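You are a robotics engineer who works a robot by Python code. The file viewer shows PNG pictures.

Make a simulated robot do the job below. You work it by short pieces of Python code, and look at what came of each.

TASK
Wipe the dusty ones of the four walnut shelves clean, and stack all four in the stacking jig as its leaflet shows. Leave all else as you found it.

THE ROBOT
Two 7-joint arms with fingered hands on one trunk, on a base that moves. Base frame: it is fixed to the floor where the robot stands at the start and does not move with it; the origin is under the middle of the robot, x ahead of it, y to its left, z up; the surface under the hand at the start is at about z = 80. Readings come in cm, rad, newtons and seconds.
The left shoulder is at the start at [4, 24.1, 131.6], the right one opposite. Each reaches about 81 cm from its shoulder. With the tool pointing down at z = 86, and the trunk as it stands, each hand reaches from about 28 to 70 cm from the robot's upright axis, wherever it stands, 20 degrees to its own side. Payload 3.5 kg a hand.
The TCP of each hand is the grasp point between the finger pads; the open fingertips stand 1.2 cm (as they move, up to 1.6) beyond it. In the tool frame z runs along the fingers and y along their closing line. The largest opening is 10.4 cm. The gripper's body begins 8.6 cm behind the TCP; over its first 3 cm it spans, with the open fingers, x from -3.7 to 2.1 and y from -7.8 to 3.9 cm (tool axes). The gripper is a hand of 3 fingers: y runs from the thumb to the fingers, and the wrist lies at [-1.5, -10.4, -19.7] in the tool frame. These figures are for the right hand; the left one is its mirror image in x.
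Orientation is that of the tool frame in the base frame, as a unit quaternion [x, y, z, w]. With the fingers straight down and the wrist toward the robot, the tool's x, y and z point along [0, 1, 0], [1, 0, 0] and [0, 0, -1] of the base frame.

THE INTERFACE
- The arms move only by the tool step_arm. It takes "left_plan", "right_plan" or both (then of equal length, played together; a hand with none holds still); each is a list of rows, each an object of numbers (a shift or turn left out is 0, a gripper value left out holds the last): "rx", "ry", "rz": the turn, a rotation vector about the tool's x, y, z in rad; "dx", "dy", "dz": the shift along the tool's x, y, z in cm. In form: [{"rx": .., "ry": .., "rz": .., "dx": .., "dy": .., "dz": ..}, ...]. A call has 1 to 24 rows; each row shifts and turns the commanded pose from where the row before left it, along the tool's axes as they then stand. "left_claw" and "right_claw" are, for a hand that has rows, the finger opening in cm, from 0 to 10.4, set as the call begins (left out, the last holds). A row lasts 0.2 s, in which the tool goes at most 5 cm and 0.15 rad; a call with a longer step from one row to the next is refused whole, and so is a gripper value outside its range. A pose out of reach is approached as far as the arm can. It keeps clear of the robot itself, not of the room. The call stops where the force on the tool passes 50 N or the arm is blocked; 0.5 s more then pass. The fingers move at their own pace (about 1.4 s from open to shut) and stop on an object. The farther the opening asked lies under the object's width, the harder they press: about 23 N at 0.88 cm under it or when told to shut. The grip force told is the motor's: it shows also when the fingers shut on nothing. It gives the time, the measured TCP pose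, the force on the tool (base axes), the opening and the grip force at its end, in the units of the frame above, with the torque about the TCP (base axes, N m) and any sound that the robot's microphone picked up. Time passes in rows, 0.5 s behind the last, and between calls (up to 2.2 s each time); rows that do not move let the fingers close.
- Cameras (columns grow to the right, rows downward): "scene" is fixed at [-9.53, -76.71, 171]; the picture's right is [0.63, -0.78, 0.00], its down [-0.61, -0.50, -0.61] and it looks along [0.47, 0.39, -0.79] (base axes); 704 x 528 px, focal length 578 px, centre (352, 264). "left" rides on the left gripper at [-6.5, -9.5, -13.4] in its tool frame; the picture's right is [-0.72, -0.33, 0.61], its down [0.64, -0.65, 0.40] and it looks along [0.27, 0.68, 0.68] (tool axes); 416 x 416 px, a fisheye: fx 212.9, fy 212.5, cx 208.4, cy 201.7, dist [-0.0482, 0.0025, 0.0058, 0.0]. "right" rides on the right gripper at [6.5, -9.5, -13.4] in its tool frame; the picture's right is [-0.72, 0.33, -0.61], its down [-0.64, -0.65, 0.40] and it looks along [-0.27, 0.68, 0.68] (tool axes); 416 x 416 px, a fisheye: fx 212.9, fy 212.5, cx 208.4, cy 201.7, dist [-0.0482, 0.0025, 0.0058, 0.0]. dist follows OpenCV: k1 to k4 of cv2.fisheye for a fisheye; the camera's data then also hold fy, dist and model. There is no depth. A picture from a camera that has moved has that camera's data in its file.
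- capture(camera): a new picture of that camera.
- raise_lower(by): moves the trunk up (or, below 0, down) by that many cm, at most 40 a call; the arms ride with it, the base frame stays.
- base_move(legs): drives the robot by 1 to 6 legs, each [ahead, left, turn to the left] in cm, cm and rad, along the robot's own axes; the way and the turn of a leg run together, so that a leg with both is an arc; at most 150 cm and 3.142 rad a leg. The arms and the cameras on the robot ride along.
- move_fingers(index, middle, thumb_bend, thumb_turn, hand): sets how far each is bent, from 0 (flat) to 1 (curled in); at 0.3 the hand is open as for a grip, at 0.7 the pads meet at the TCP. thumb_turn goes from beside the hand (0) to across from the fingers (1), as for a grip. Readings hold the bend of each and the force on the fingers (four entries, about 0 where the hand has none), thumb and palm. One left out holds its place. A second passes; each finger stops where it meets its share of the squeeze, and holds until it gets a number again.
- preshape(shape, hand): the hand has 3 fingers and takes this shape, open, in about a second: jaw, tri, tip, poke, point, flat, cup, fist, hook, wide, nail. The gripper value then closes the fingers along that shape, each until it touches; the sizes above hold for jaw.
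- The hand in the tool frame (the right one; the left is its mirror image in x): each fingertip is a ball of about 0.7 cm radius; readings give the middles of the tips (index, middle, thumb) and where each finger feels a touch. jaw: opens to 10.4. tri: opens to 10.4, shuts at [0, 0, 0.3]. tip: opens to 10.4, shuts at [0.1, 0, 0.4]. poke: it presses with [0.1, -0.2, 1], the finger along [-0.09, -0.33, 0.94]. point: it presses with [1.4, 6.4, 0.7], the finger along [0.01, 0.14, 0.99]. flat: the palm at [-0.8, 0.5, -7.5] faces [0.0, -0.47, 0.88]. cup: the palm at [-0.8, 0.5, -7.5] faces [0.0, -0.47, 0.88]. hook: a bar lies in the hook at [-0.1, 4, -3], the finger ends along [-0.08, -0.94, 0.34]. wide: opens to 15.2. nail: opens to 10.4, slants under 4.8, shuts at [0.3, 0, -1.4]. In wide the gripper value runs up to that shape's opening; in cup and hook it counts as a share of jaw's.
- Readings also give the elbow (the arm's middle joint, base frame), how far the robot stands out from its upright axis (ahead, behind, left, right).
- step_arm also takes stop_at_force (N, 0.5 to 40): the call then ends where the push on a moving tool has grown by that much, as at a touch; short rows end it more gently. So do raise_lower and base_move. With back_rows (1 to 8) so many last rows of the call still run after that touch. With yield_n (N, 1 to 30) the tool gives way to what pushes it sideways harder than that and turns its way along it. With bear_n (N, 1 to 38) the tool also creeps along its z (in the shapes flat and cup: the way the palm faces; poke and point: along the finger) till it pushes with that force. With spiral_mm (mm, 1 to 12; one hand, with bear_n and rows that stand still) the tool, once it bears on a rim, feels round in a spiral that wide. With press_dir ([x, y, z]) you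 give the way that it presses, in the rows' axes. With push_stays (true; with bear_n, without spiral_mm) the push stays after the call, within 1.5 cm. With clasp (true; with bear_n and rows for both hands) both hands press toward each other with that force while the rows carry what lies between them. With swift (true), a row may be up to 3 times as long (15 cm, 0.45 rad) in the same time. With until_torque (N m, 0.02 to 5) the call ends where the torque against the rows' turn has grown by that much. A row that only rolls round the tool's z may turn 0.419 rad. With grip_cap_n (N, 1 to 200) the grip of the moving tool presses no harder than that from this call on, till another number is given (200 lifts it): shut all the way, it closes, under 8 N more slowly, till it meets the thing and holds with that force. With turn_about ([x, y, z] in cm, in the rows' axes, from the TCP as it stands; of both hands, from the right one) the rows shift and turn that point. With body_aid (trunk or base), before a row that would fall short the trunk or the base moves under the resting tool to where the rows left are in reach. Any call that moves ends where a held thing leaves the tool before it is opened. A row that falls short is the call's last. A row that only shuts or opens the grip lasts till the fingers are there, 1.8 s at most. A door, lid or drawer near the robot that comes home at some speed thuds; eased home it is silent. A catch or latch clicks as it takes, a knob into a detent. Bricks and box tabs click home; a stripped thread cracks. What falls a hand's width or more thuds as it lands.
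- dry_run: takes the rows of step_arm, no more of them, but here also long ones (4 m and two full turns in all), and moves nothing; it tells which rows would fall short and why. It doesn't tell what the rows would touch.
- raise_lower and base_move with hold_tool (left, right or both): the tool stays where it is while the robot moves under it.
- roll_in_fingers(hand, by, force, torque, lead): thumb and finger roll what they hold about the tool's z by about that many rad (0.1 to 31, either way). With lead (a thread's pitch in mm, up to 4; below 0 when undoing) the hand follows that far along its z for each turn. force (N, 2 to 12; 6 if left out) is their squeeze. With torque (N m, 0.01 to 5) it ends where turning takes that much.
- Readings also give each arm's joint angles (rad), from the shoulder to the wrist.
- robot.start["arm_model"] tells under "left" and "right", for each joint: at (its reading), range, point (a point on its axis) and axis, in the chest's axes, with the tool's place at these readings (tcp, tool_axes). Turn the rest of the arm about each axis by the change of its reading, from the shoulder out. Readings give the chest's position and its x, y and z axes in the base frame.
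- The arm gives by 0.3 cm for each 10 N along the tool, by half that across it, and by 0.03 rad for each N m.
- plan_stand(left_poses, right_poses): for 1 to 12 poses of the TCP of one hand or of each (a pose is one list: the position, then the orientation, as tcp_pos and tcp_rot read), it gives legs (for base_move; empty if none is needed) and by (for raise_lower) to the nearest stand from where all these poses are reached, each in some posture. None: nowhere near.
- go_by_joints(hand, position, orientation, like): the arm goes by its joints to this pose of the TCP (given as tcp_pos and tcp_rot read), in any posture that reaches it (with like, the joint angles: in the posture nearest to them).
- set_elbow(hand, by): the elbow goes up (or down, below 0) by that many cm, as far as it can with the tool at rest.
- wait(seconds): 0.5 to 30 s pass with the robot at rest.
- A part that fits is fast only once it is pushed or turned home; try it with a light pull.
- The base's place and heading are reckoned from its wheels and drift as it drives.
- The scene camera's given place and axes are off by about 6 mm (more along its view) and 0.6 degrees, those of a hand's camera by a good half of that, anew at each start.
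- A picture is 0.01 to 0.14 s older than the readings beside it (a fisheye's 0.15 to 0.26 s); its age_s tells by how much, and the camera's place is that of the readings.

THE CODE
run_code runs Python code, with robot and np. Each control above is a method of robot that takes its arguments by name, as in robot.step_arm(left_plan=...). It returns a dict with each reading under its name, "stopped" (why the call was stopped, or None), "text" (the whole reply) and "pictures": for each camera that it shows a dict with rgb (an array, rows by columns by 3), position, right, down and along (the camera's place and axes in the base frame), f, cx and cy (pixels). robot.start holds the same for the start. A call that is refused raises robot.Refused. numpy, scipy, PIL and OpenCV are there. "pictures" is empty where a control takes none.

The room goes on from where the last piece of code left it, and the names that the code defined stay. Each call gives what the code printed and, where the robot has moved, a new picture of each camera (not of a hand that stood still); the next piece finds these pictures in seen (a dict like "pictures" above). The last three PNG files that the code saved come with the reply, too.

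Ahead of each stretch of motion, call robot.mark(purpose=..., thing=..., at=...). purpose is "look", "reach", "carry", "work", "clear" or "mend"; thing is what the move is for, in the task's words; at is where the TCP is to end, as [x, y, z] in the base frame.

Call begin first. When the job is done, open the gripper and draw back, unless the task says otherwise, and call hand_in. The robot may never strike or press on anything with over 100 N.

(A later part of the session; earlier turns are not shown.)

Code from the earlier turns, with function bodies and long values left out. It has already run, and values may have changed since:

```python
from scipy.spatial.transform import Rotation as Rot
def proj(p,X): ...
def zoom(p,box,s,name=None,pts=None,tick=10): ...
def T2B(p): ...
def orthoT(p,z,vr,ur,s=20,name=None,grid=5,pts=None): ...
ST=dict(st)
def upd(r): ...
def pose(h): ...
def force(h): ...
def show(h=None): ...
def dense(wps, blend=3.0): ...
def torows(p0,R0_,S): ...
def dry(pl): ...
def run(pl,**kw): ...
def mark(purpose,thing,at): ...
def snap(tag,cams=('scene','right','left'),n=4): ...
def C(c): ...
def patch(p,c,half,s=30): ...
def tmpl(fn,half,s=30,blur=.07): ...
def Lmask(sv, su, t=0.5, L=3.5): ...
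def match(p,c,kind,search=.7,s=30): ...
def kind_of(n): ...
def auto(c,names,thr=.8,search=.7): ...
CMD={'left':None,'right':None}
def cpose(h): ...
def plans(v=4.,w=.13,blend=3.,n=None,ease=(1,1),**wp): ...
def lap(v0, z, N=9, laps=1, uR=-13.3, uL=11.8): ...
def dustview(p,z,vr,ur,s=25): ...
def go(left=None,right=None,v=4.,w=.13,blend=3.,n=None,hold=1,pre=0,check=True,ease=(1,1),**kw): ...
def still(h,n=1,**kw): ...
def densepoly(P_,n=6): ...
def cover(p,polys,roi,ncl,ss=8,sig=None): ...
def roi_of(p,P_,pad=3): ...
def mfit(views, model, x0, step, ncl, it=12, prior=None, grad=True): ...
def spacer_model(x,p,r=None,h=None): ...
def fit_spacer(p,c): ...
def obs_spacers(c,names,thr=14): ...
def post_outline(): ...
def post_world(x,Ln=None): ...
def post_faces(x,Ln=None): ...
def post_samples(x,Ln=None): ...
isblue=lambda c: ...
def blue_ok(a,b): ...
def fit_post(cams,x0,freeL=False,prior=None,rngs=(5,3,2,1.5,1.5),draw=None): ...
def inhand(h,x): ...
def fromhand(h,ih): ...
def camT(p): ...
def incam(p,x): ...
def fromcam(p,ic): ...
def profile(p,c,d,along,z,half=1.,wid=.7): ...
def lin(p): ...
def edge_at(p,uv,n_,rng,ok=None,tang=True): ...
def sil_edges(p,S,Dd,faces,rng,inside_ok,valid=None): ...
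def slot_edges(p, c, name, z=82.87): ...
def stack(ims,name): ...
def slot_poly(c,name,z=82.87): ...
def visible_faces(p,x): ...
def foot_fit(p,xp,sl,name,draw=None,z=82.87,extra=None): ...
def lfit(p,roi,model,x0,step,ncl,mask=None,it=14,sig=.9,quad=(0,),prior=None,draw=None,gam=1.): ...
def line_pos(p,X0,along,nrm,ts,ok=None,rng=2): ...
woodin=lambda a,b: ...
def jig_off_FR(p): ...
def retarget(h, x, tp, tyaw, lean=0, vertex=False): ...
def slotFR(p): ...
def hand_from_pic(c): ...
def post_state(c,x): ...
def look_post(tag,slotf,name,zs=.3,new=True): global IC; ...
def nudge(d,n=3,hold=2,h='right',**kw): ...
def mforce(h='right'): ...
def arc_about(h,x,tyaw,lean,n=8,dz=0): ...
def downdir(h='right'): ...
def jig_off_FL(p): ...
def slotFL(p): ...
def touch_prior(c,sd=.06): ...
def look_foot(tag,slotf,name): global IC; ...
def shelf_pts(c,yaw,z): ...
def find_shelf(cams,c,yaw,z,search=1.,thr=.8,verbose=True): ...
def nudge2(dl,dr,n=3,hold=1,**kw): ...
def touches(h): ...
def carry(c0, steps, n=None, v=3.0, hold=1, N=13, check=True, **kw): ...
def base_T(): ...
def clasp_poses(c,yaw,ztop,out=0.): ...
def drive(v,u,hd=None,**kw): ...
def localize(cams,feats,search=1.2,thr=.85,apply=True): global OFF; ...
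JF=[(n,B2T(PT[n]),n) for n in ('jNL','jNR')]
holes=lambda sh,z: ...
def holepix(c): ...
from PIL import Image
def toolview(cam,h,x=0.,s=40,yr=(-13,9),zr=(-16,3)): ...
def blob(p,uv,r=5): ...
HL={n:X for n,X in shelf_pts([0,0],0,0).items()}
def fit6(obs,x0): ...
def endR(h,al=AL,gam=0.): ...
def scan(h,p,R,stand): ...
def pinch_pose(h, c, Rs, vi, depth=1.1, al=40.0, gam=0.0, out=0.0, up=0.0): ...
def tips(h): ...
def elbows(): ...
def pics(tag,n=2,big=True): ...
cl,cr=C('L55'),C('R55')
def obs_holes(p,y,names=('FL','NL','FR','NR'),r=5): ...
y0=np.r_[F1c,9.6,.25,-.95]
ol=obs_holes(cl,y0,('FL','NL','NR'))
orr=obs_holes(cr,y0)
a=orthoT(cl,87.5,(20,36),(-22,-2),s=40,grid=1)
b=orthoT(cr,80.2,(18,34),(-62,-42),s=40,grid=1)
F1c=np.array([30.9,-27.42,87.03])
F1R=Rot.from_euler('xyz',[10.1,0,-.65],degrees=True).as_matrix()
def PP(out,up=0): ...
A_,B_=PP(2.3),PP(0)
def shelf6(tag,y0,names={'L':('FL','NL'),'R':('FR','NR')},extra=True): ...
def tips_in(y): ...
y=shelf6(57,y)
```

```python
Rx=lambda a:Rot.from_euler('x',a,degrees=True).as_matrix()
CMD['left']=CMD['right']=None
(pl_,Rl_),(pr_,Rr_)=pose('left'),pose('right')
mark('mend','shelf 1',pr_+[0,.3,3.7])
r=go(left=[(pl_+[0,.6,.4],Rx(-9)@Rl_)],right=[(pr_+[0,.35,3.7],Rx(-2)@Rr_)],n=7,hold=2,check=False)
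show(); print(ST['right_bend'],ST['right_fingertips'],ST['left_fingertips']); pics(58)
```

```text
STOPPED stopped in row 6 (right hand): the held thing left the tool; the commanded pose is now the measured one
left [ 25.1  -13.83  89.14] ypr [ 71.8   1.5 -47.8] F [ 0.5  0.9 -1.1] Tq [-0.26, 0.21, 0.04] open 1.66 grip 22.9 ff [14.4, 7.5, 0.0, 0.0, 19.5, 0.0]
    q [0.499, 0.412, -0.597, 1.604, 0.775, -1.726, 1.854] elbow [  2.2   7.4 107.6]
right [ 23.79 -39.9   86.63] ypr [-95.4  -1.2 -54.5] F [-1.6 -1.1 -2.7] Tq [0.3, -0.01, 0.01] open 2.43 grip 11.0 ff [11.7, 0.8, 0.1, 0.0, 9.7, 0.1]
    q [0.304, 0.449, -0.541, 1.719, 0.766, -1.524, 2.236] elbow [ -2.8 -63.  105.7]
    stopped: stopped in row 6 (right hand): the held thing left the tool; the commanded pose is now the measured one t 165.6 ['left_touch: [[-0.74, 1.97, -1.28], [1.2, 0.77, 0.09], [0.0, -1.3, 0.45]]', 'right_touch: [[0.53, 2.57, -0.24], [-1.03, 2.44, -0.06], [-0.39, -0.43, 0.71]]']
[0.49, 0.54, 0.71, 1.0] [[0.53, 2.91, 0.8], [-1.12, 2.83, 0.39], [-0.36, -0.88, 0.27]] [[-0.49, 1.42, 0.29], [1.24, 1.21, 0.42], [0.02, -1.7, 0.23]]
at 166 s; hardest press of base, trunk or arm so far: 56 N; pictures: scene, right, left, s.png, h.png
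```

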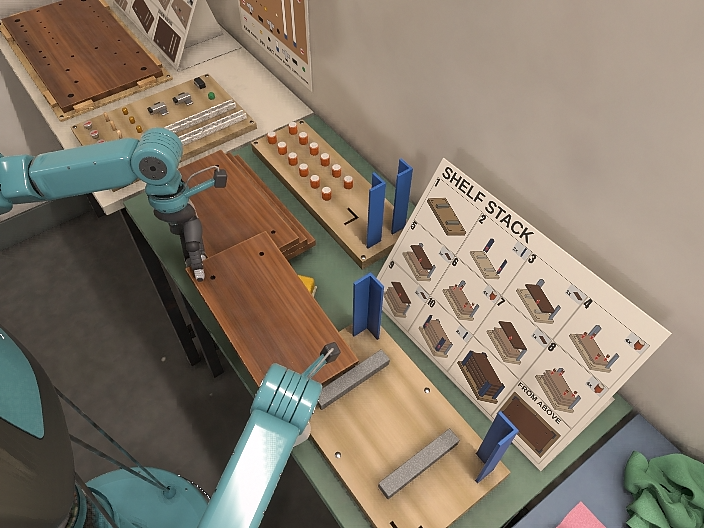

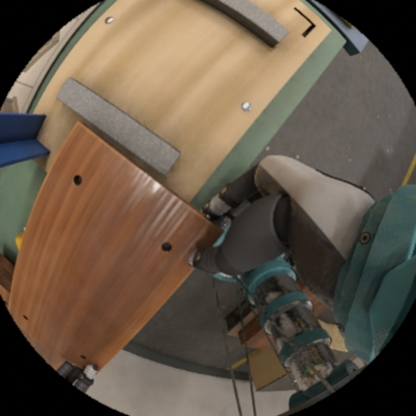

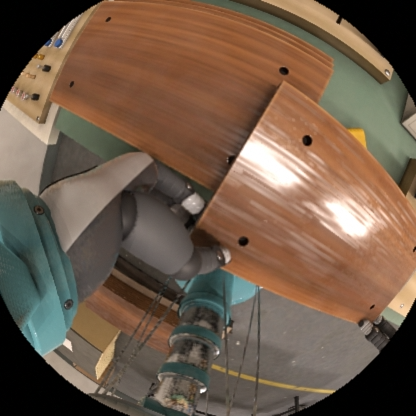

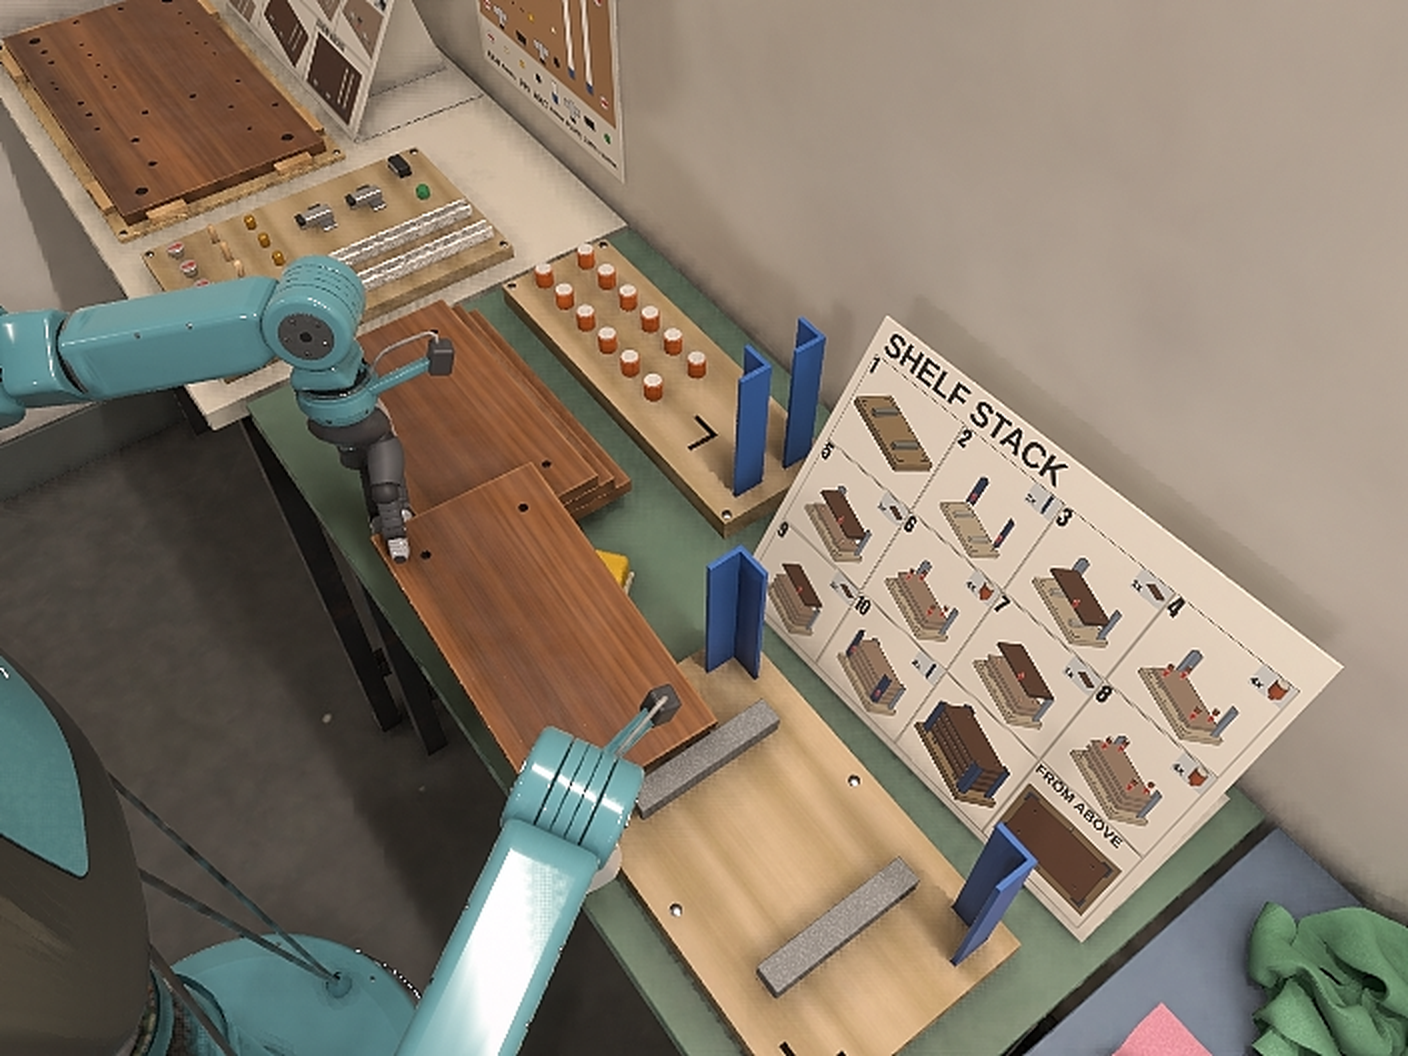

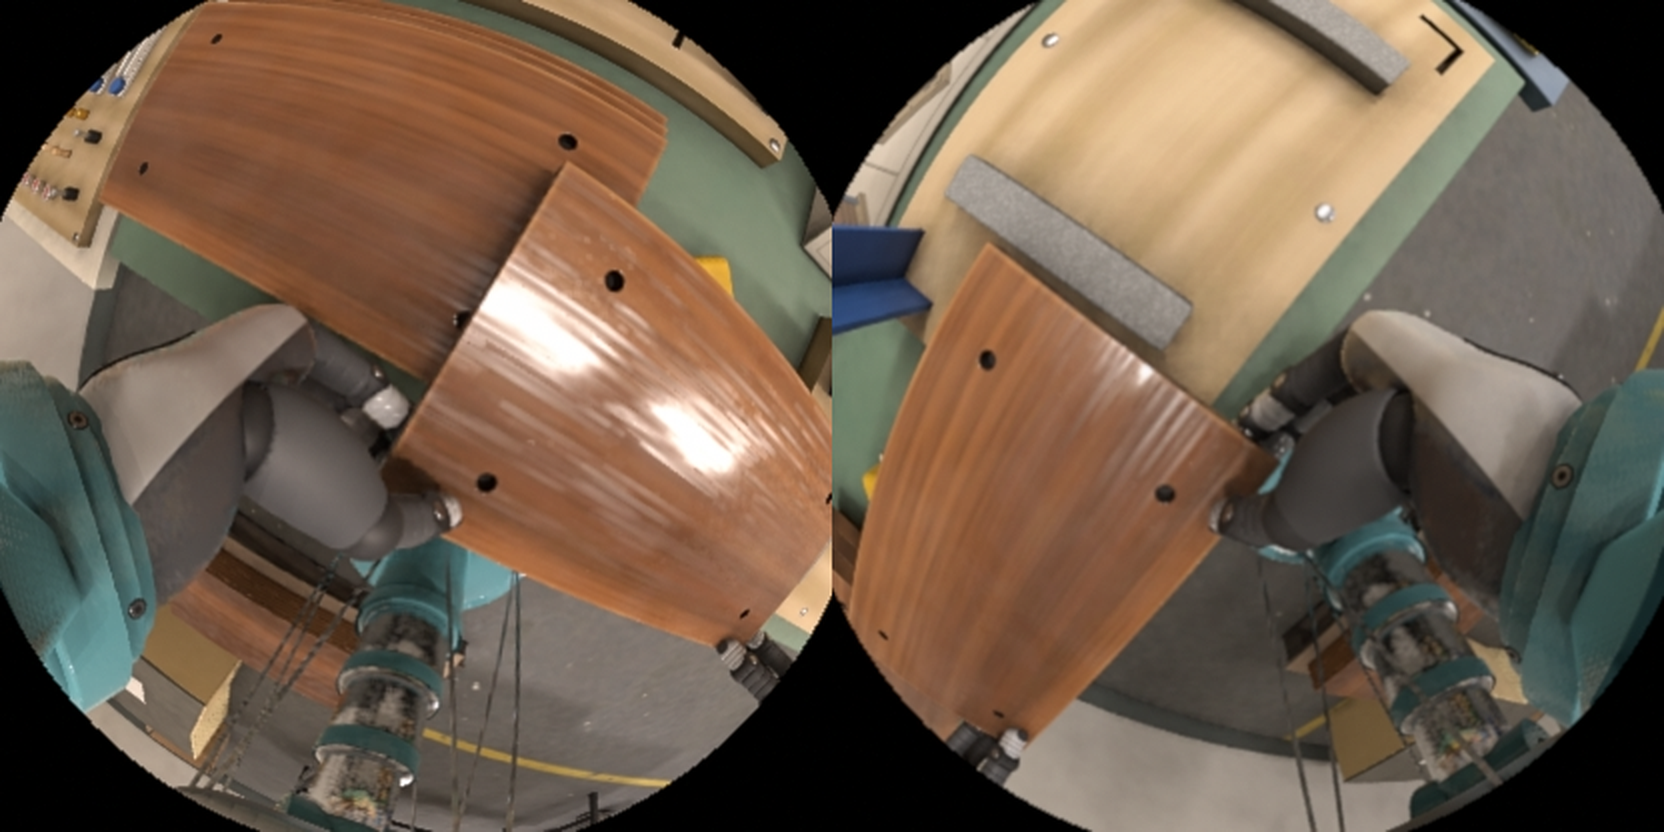

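```python
snap(58,n=6)
y=shelf6(58,np.array([31.1,-27.,88.,6.5,2,-.3])); tips_in(y)
def corners(y):
    Rs=Rot.from_euler('xyz',y[3:],degrees=True)
    for n,X in dict(NL=(-8,15,-1.6),FL=(8,15,-1.6),NR=(-8,-15,-1.6),FR=(8,-15,-1.6)).items(): print(' ',n,(y[:3]+Rs.apply(X)).round(2),end='')
    print()
corners(y)
o=obs_holes(C('L58'),y,('FL','NL','NR'))+obs_holes(C('R58'),y)+obs_holes(C('S58'),y,('FL','NL'))
y=fit6(o,y); corners(y); tips_in(y)
a=zoom(C('L58'),(160,160,260,290),7); b=zoom(C('R58'),(160,160,260,290),7); Image.fromarray(np.hstack([a,b])).save('a.png')
a=zoom(C('L58'),(340,290,410,360),10); b=zoom(C('R58'),(45,340,115,410),10); Image.fromarray(np.hstack([a,b])).save('b.png')
```

```text
[ 31.08 -27.05  88.     6.89   2.2   -1.17] [-0.  -0.3 -0.3  0.1 -0.1 -0.3  0.3 -0. ]
left [[-5.59, 13.53, -1.97], [-7.31, 13.81, -1.96], [-6.7, 11.99, 0.55]]
right [[-6.46, -14.5, -2.74], [-8.14, -14.63, -2.45], [-7.28, -12.28, 0.39]]
  NL [ 23.4  -11.8   88.52]  FL [ 39.39 -12.13  87.9 ]  NR [ 22.66 -41.58  84.92]  FR [ 38.64 -41.91  84.31]
[ 31.05 -27.03  88.     7.14   1.92  -1.08] [-0.4 -0.  -0.8  0.5 -0.   0.4  0.4  0.2  0.2 -0.4 -0.1 -0.1  0.3 -0.4
  1.3 -0.7  1.4 -0.5]
  NL [ 23.35 -11.79  88.55]  FL [ 39.34 -12.1   88.01]  NR [ 22.67 -41.55  84.82]  FR [ 38.65 -41.86  84.28]
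left [[-5.54, 13.51, -2.0], [-7.26, 13.79, -1.98], [-6.65, 11.98, 0.54]]
right [[-6.48, -14.52, -2.65], [-8.15, -14.65, -2.35], [-7.28, -12.29, 0.48]]
at 166 s; hardest press of base, trunk or arm so far: 56 N; pictures: a.png, b.png
```

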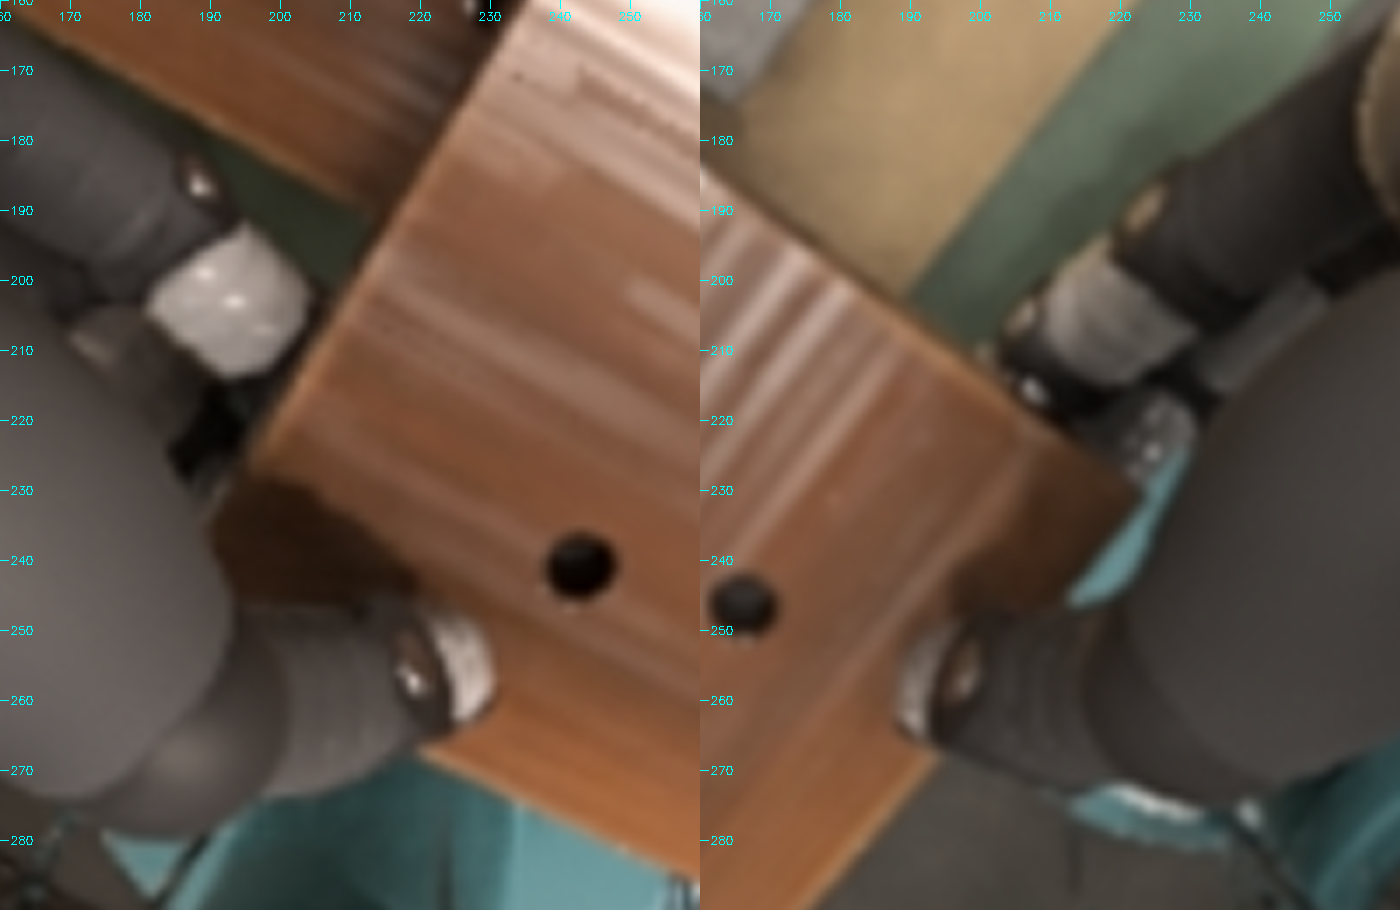

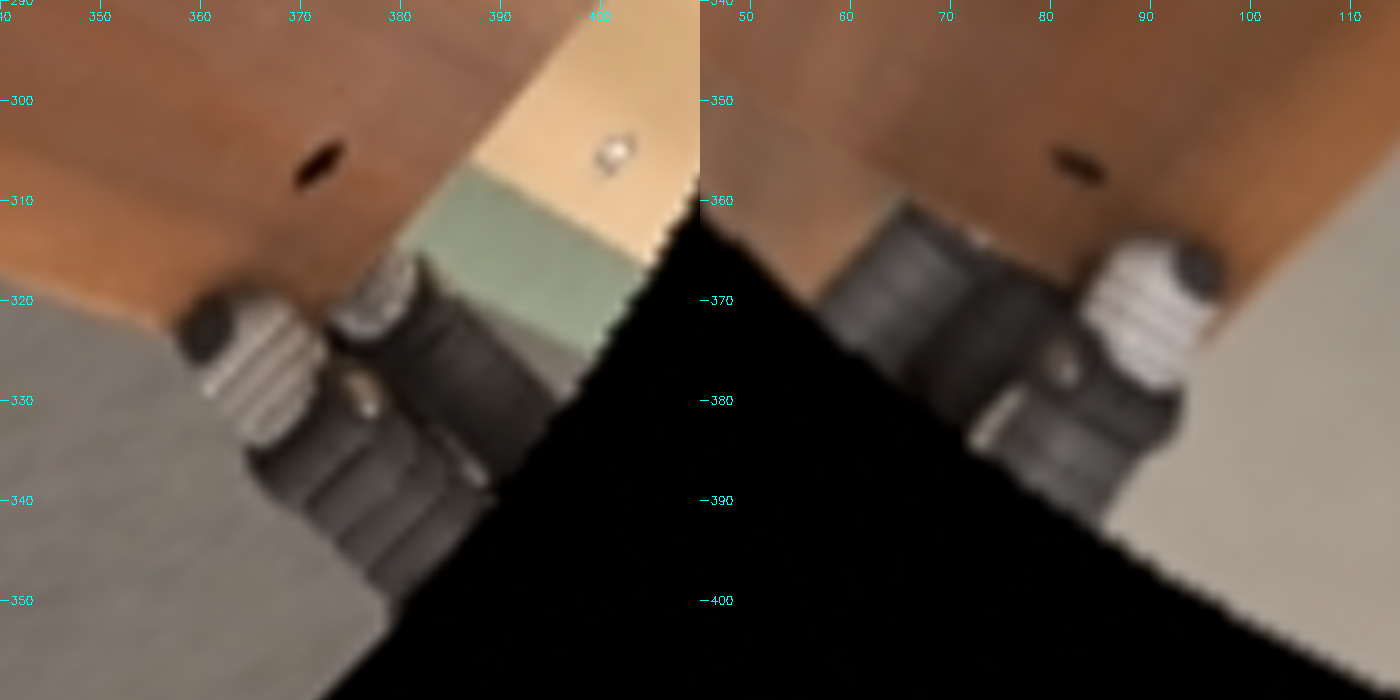

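```python
CMD['left']=CMD['right']=None
(pl_,Rl_),(pr_,Rr_)=pose('left'),pose('right')
cp=pr_+Rr_@np.array([.53,2.57,-.24]); pr2=cp+Rx(6)@(pr_-cp)
mark('mend','shelf 1',pr2+[0,-2.8,1.3])
r=go(left=[(pl_+[0,0,-.1],Rx(-2)@Rl_,.7),(pl_+[0,-3.1,-.15],Rx(-2.5)@Rl_)],right=[(pr2+[0,.25,1.5],Rx(6)@Rr_,.7),(pr2+[0,-2.75,1.4],Rx(6)@Rr_)],n=8,hold=2,check=False)
show(); print(ST['right_bend'],ST['right_fingertips'],ST['left_fingertips']); pics(59,4)
y=shelf6(59,y+[0,-3.1,.6,-3,1,0]); tips_in(y); corners(y)
```

```text
left [ 25.21 -16.77  88.97] ypr [ 71.6   0.7 -50.2] F [-0.3  4.3 -0.3] Tq [-0.45, 0.4, 0.1] open 1.73 grip 22.9 ff [17.7, 9.5, 0.0, 0.0, 25.9, 0.0]
    q [0.503, 0.354, -0.609, 1.576, 0.766, -1.7, 1.864] elbow [  2.5   5.7 106.8]
right [ 23.83 -42.85  88.01] ypr [-95.4  -1.7 -60.1] F [-0.2 -4.1 -4.1] Tq [0.12, 0.04, -0.01] open 1.93 grip 7.1 ff [10.2, 0.0, 0.0, 0.0, 3.6, 0.0]
    q [0.258, 0.525, -0.429, 1.726, 0.922, -1.494, 2.129] elbow [ -4.3 -65.5 106.3]
    stopped: None t 167.9 ['left_touch: [[-0.88, 1.99, -1.29], [1.04, 0.86, 0.13], [-0.02, -1.29, 0.43]]', 'right_touch: [[0.48, 2.49, -0.59], -, [-0.13, -0.13, 0.57]]']
[0.51, 0.54, 0.67, 1.0] [[0.35, 2.75, 0.82], [-1.12, 2.83, 0.39], [0.0, -0.63, 0.09]] [[-0.59, 1.39, 0.3], [1.05, 1.2, 0.33], [0.02, -1.7, 0.23]]
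[ 31.12 -30.09  88.46   3.83   2.52  -1.79] [-0.  -0.2 -0.2  0.1 -0.2 -0.3  0.3  0.1]
left [[-5.54, 13.5, -1.9], [-7.15, 13.83, -1.85], [-6.75, 11.99, 0.58]]
right [[-6.51, -13.87, -2.62], [-8.0, -14.18, -2.47], [-6.84, -12.58, 0.6]]
  NL [ 23.57 -14.77  88.21]  FL [ 39.55 -15.27  87.51]  NR [ 22.55 -44.69  86.21]  FR [ 38.53 -45.19  85.51]
at 168 s; hardest press of base, trunk or arm so far: 56 N; pictures: scene, right, left, s.png, h.png
```

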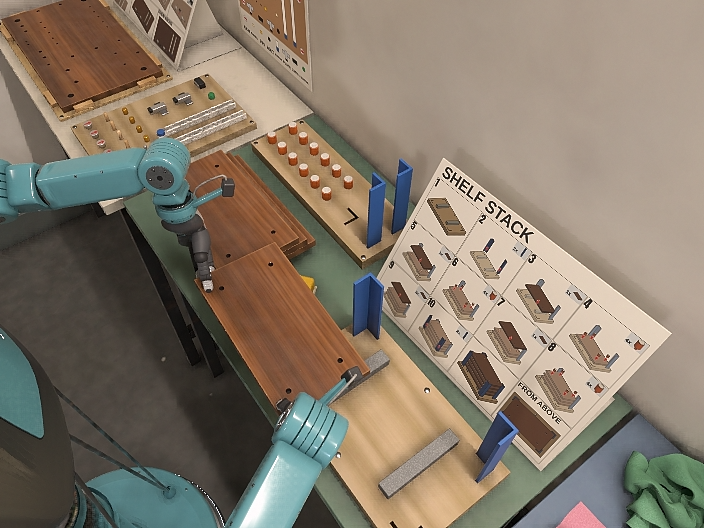

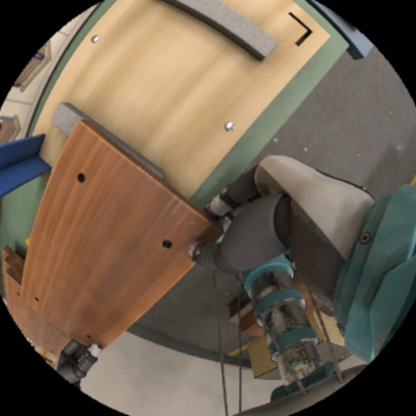

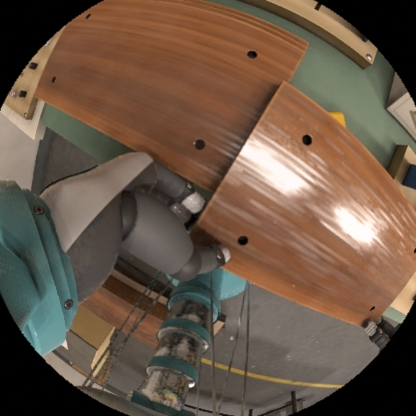

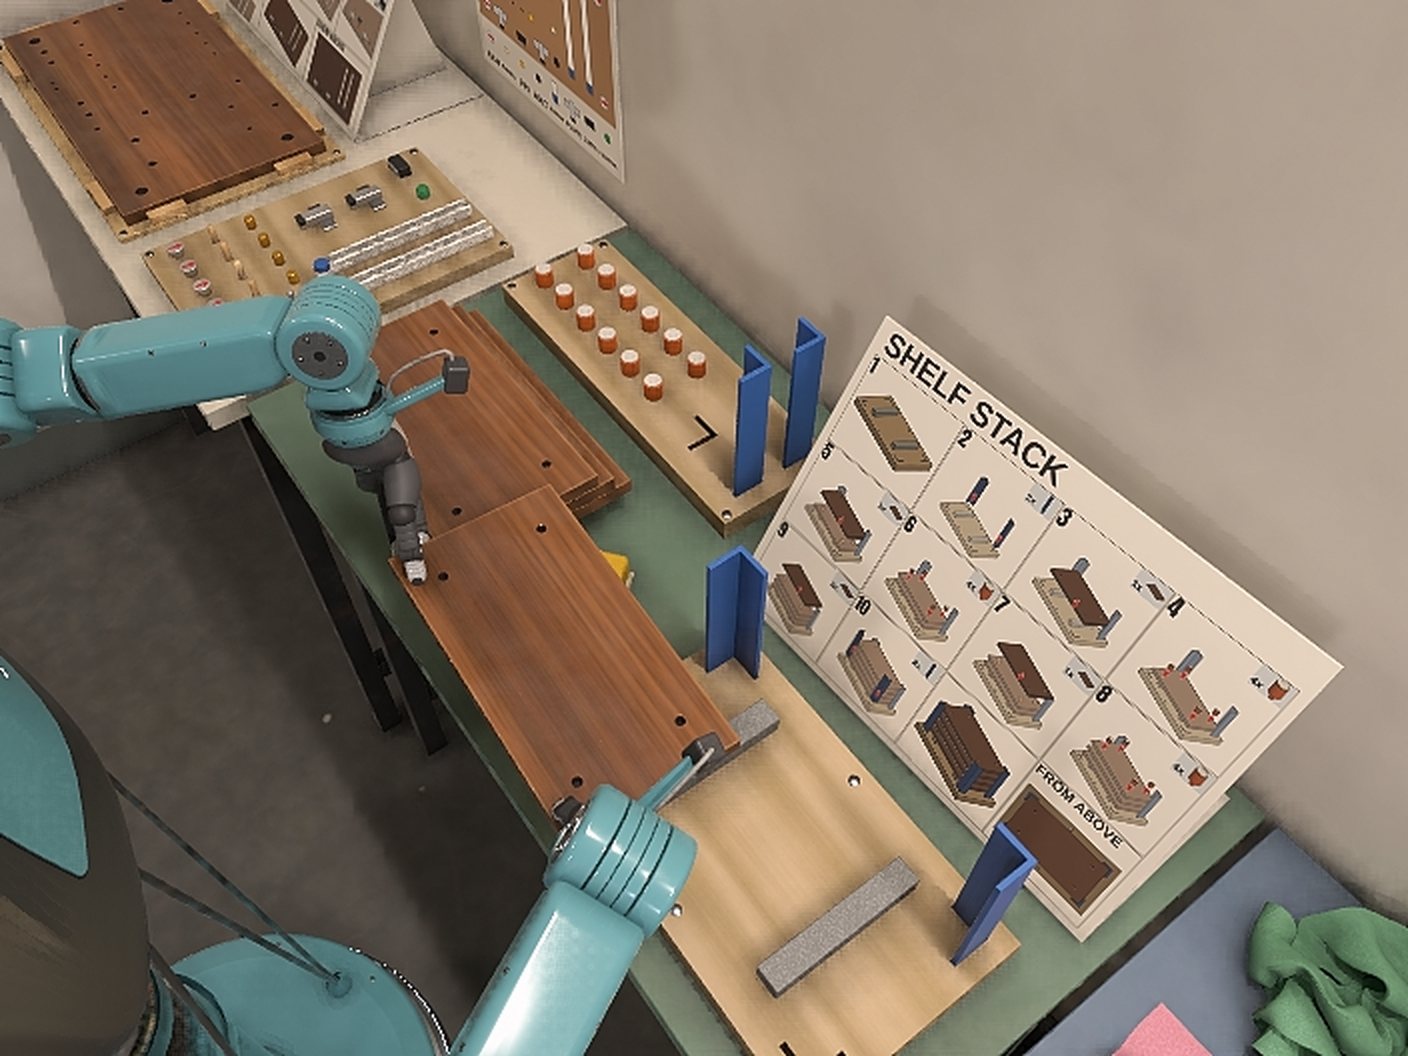

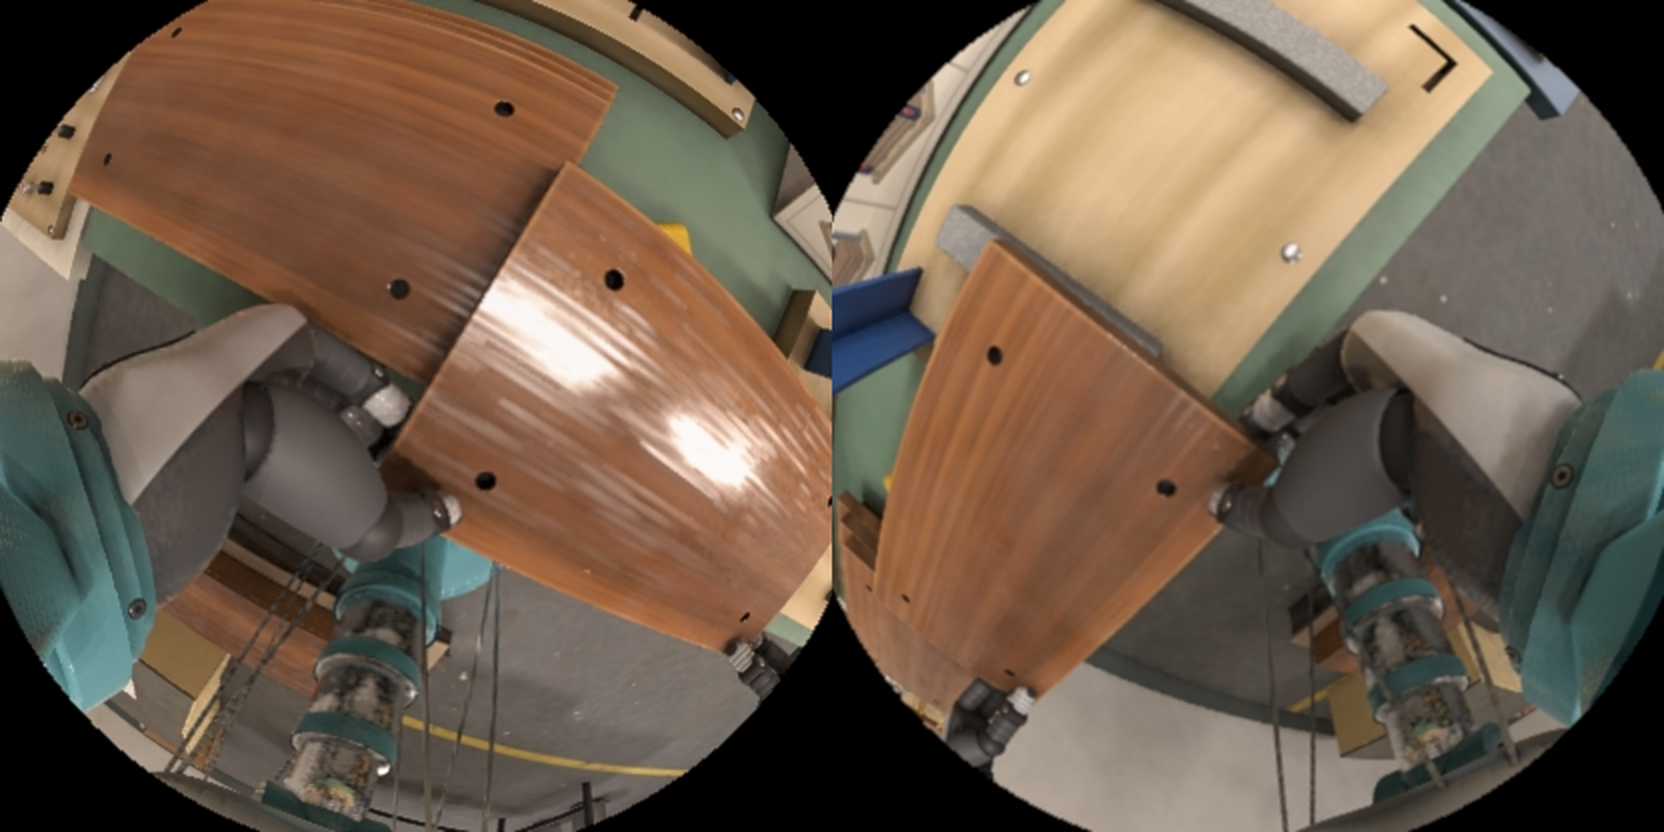

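```python
CMD['left']=CMD['right']=None
(pl_,Rl_),(pr_,Rr_)=pose('left'),pose('right')
mark('mend','shelf 1',pr_+[0,-3,.5])
r=go(left=[(pl_+[-.1,-1.6,0],Rl_,.8),(pl_+[-.5,-3.1,-1.5],Rx(-4)@Rl_)],right=[(pr_+[0,-1.6,.3],Rr_,.8),(pr_+[.1,-3.1,.55],Rx(-3)@Rr_)],n=7,hold=2,check=False)
show(); print(ST['right_bend'],ST['right_fingertips'],ST['left_fingertips']); snap(60,n=4)
y=shelf6(60,y+[-.2,-3.1,-.5,-4,0,1.2]); tips_in(y); corners(y)
```

```text
left [ 24.43 -19.85  87.4 ] ypr [ 71.7  -0.8 -54.4] F [ 0.5  5.2 -0.2] Tq [-0.5, 0.46, 0.24] open 1.73 grip 23.4 ff [19.8, 9.3, 0.0, 0.0, 27.4, 0.0]
    q [0.468, 0.302, -0.611, 1.529, 0.768, -1.616, 1.845] elbow [  1.7   4.  105.9]
right [ 23.83 -46.17  88.71] ypr [-95.3  -1.4 -57.3] F [-0.9 -5.6 -5.1] Tq [0.09, 0.04, -0.02] open 2.04 grip 6.5 ff [9.7, 0.0, 0.0, 0.0, 2.8, 0.0]
    q [0.257, 0.585, -0.401, 1.747, 0.934, -1.527, 2.115] elbow [ -4.6 -67.2 107.3]
    stopped: None t 169.8 ['left_touch: [[-0.73, 2.19, -1.27], [1.11, 0.83, 0.13], [0.01, -1.3, 0.47]]', 'right_touch: [[0.45, 2.56, -0.56], -, [-0.24, -0.17, 0.73]]']
[0.5, 0.54, 0.74, 1.0] [[0.36, 2.83, 0.83], [-1.12, 2.83, 0.39], [-0.28, -0.68, 0.4]] [[-0.59, 1.39, 0.3], [1.02, 1.19, 0.44], [-0.15, -1.83, 0.16]]
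[ 30.79 -32.99  87.78  -0.48   3.15  -0.21] [-0.2 -0.1  0.6  0.1  0.1  0.6  0.  -0.2]
left [[-5.55, 13.49, -1.87], [-7.15, 13.77, -1.9], [-6.7, 11.94, 0.75]]
right [[-6.58, -14.04, -2.39], [-8.09, -14.28, -2.2], [-7.18, -12.49, 0.8]]
  NL [ 22.76 -17.98  86.5 ]  FL [ 38.74 -18.04  85.62]  NR [ 22.66 -47.98  86.75]  FR [ 38.64 -48.04  85.87]
at 170 s; hardest press of base, trunk or arm so far: 56 N; pictures: scene, right, left
```

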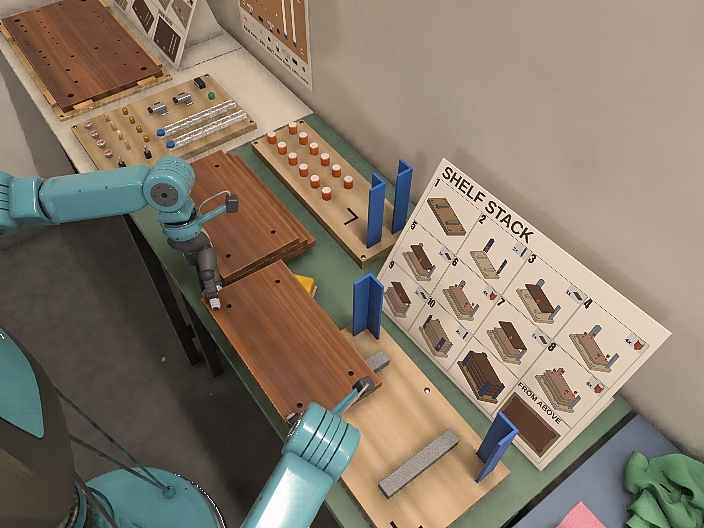

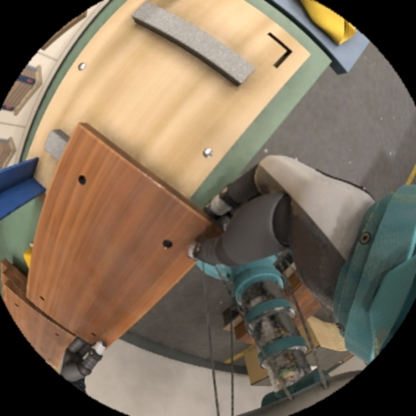

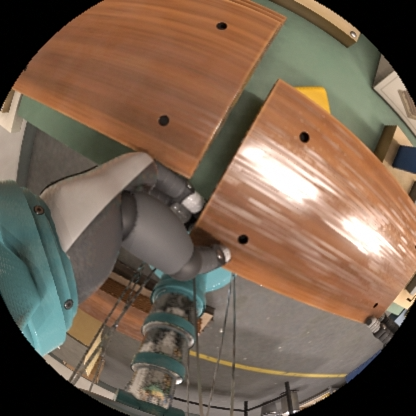

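```python
b,_=base_T()
mark('carry','shelf 1',pose('right')[0]+[0,-18.7,0])
drive(b[0],b[1]-18.7,0)
show(); print(ST['right_bend'],ST['right_fingertips'],ST['left_fingertips']); pics(61,4)
y=shelf6(61,y+[0,-18.7,0,0,0,0]); tips_in(y); corners(y)
```

```text
base (array([-15.94979206, -46.10739476]), np.float64(0.037633622515809914)) None t 171.7
left [ 24.58 -38.56  87.52] ypr [ 71.6  -0.8 -54.4] F [ 0.   4.2 -0.9] Tq [-0.51, 0.43, 0.18] open 1.81 grip 23.3 ff [17.7, 10.6, 0.0, 0.0, 26.7, 0.1]
    q [0.468, 0.302, -0.611, 1.529, 0.768, -1.616, 1.843] elbow [  1.9 -14.5 106. ]
right [ 23.73 -64.78  88.64] ypr [-95.3  -1.4 -57.3] F [-0.7 -4.8 -5.7] Tq [0.1, 0.02, -0.02] open 2.04 grip 6.1 ff [9.6, 0.1, 0.0, 0.0, 2.8, 0.0]
    q [0.257, 0.585, -0.401, 1.747, 0.934, -1.525, 2.115] elbow [ -4.4 -85.9 107.4]
    stopped: None t 171.7 ['left_touch: [[-0.78, 1.99, -1.27], [0.84, 0.83, 0.25], [0.07, -1.34, 0.47]]', 'right_touch: [[0.5, 2.47, -0.55], -, [-0.19, -0.31, 0.68]]']
[0.5, 0.54, 0.74, 1.0] [[0.36, 2.83, 0.83], [-1.12, 2.83, 0.39], [-0.28, -0.68, 0.4]] [[-0.59, 1.39, 0.3], [0.84, 1.17, 0.41], [-0.15, -1.83, 0.16]]
[ 30.79 -51.73  87.91  -0.9    3.27  -0.49] [-0.1 -0.2 -0.   0.1 -0.1 -0.1  0.2  0. ]
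left [[-5.47, 13.5, -1.79], [-6.91, 13.73, -1.77], [-6.62, 11.93, 0.82]]
right [[-6.61, -13.92, -2.7], [-8.12, -14.17, -2.52], [-7.22, -12.39, 0.49]]
  NL [ 22.83 -36.69  86.53]  FL [ 38.8  -36.83  85.62]  NR [ 22.6  -66.69  87.  ]  FR [ 38.58 -66.82  86.09]
at 172 s; hardest press of base, trunk or arm so far: 56 N; pictures: scene, right, left, s.png, h.png
```

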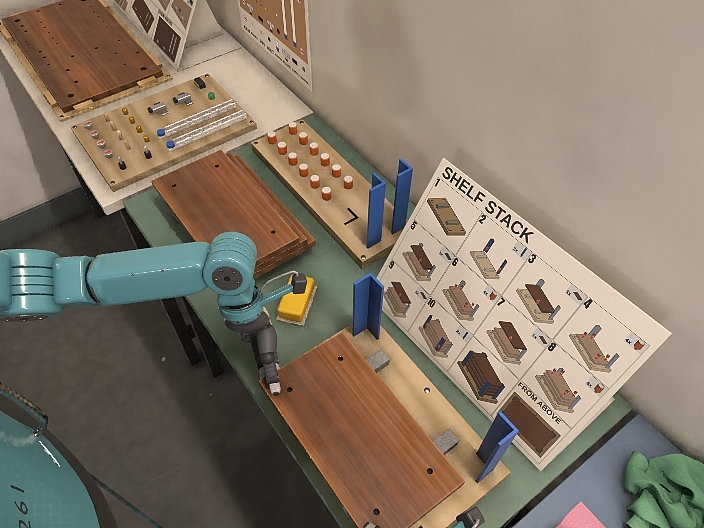

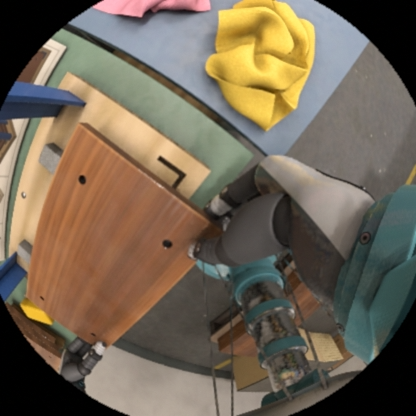

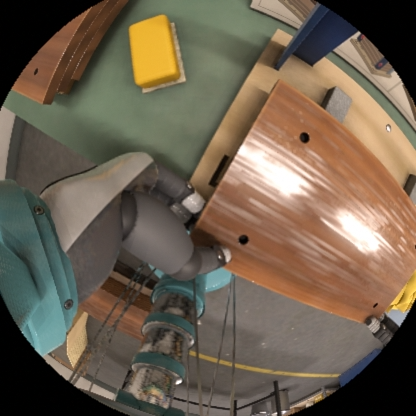

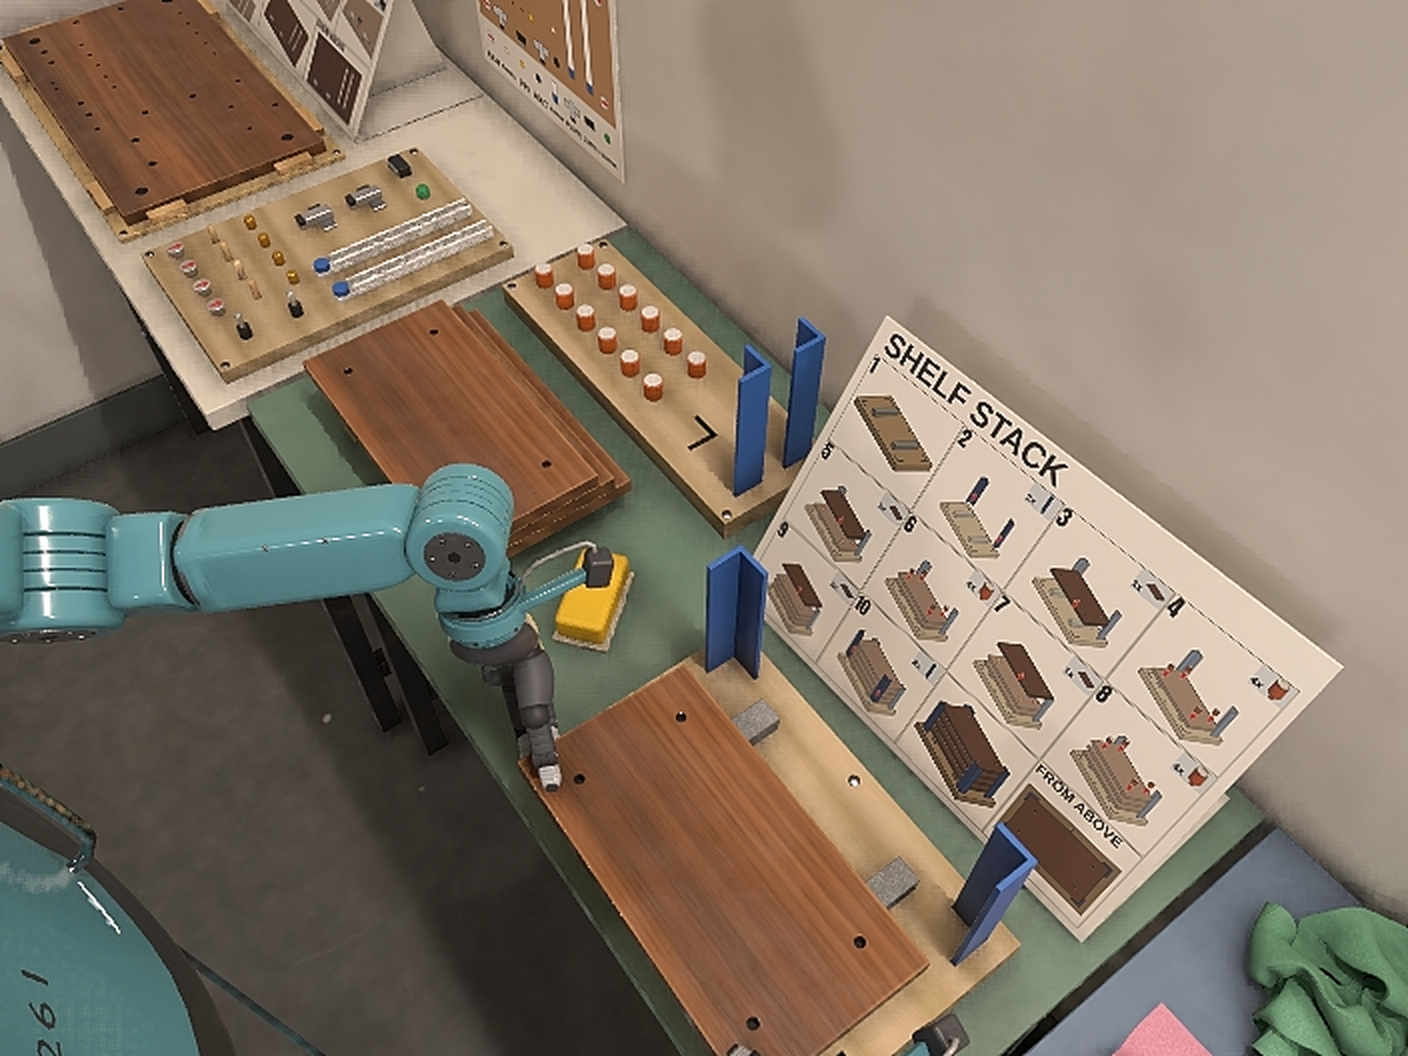

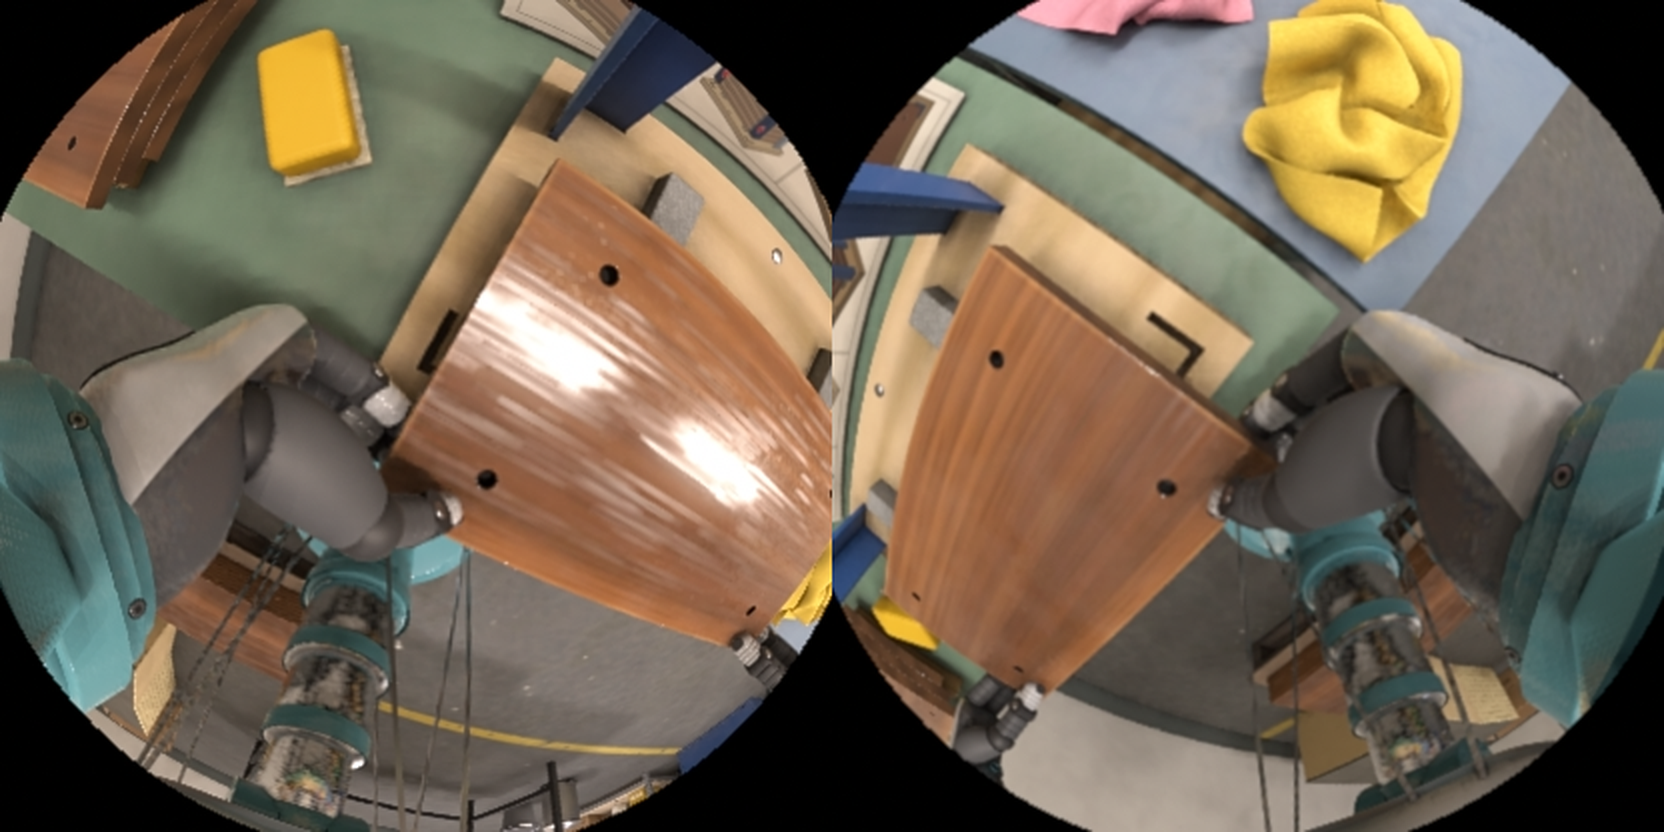

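```python
snap(61,n=8)
cs=C('S61'); Rs=Rot.from_euler('xyz',y[3:],degrees=True)
for n in HL:
    X=y[:3]+Rs.apply(HL[n]); q,sc=match(cs,X,'hole',1.); print(n,(q-X)[:2].round(2),round(sc,2))
for n,X,k in JF:
    for c in ('L61','R61'):
        q,sc=match(C(c),X,k,1.2); print(c,n,(q-X)[:2].round(2),round(sc,2))
mk=[(44.36,-36.36),(41.1,-36.36),(44.36,-39.6),(44.34,-67.12),(41.1,-67.12),(44.34,-63.85),(27.55,-36.36),(27.53,-67.09)]
a=orthoT(C('L61'),82.87,(24,50),(-56,-32),s=35,grid=2,pts=mk); b=orthoT(C('R61'),82.87,(24,50),(-73,-49),s=35,grid=2,pts=mk)
Image.fromarray(np.hstack([a,b])).save('a.png')
orthoT(cs,82.87,(22,50),(-73,-30),s=30,grid=2,pts=mk,name='b.png')
```

```text
FL [-0.19  0.07] 0.92
NL [-0.16  0.1 ] 0.96
FR [-0.3  0.1] 0.96
NR [-0.26  0.11] 0.94
L61 jNL [ 0.27 -0.09] 0.58
R61 jNL [ 0.39 -0.85] 0.37
L61 jNR [-0.18 -0.53] 0.37
R61 jNR [ 0.28 -0.19] 0.68
at 172 s; hardest press of base, trunk or arm so far: 56 N; pictures: a.png, b.png
```

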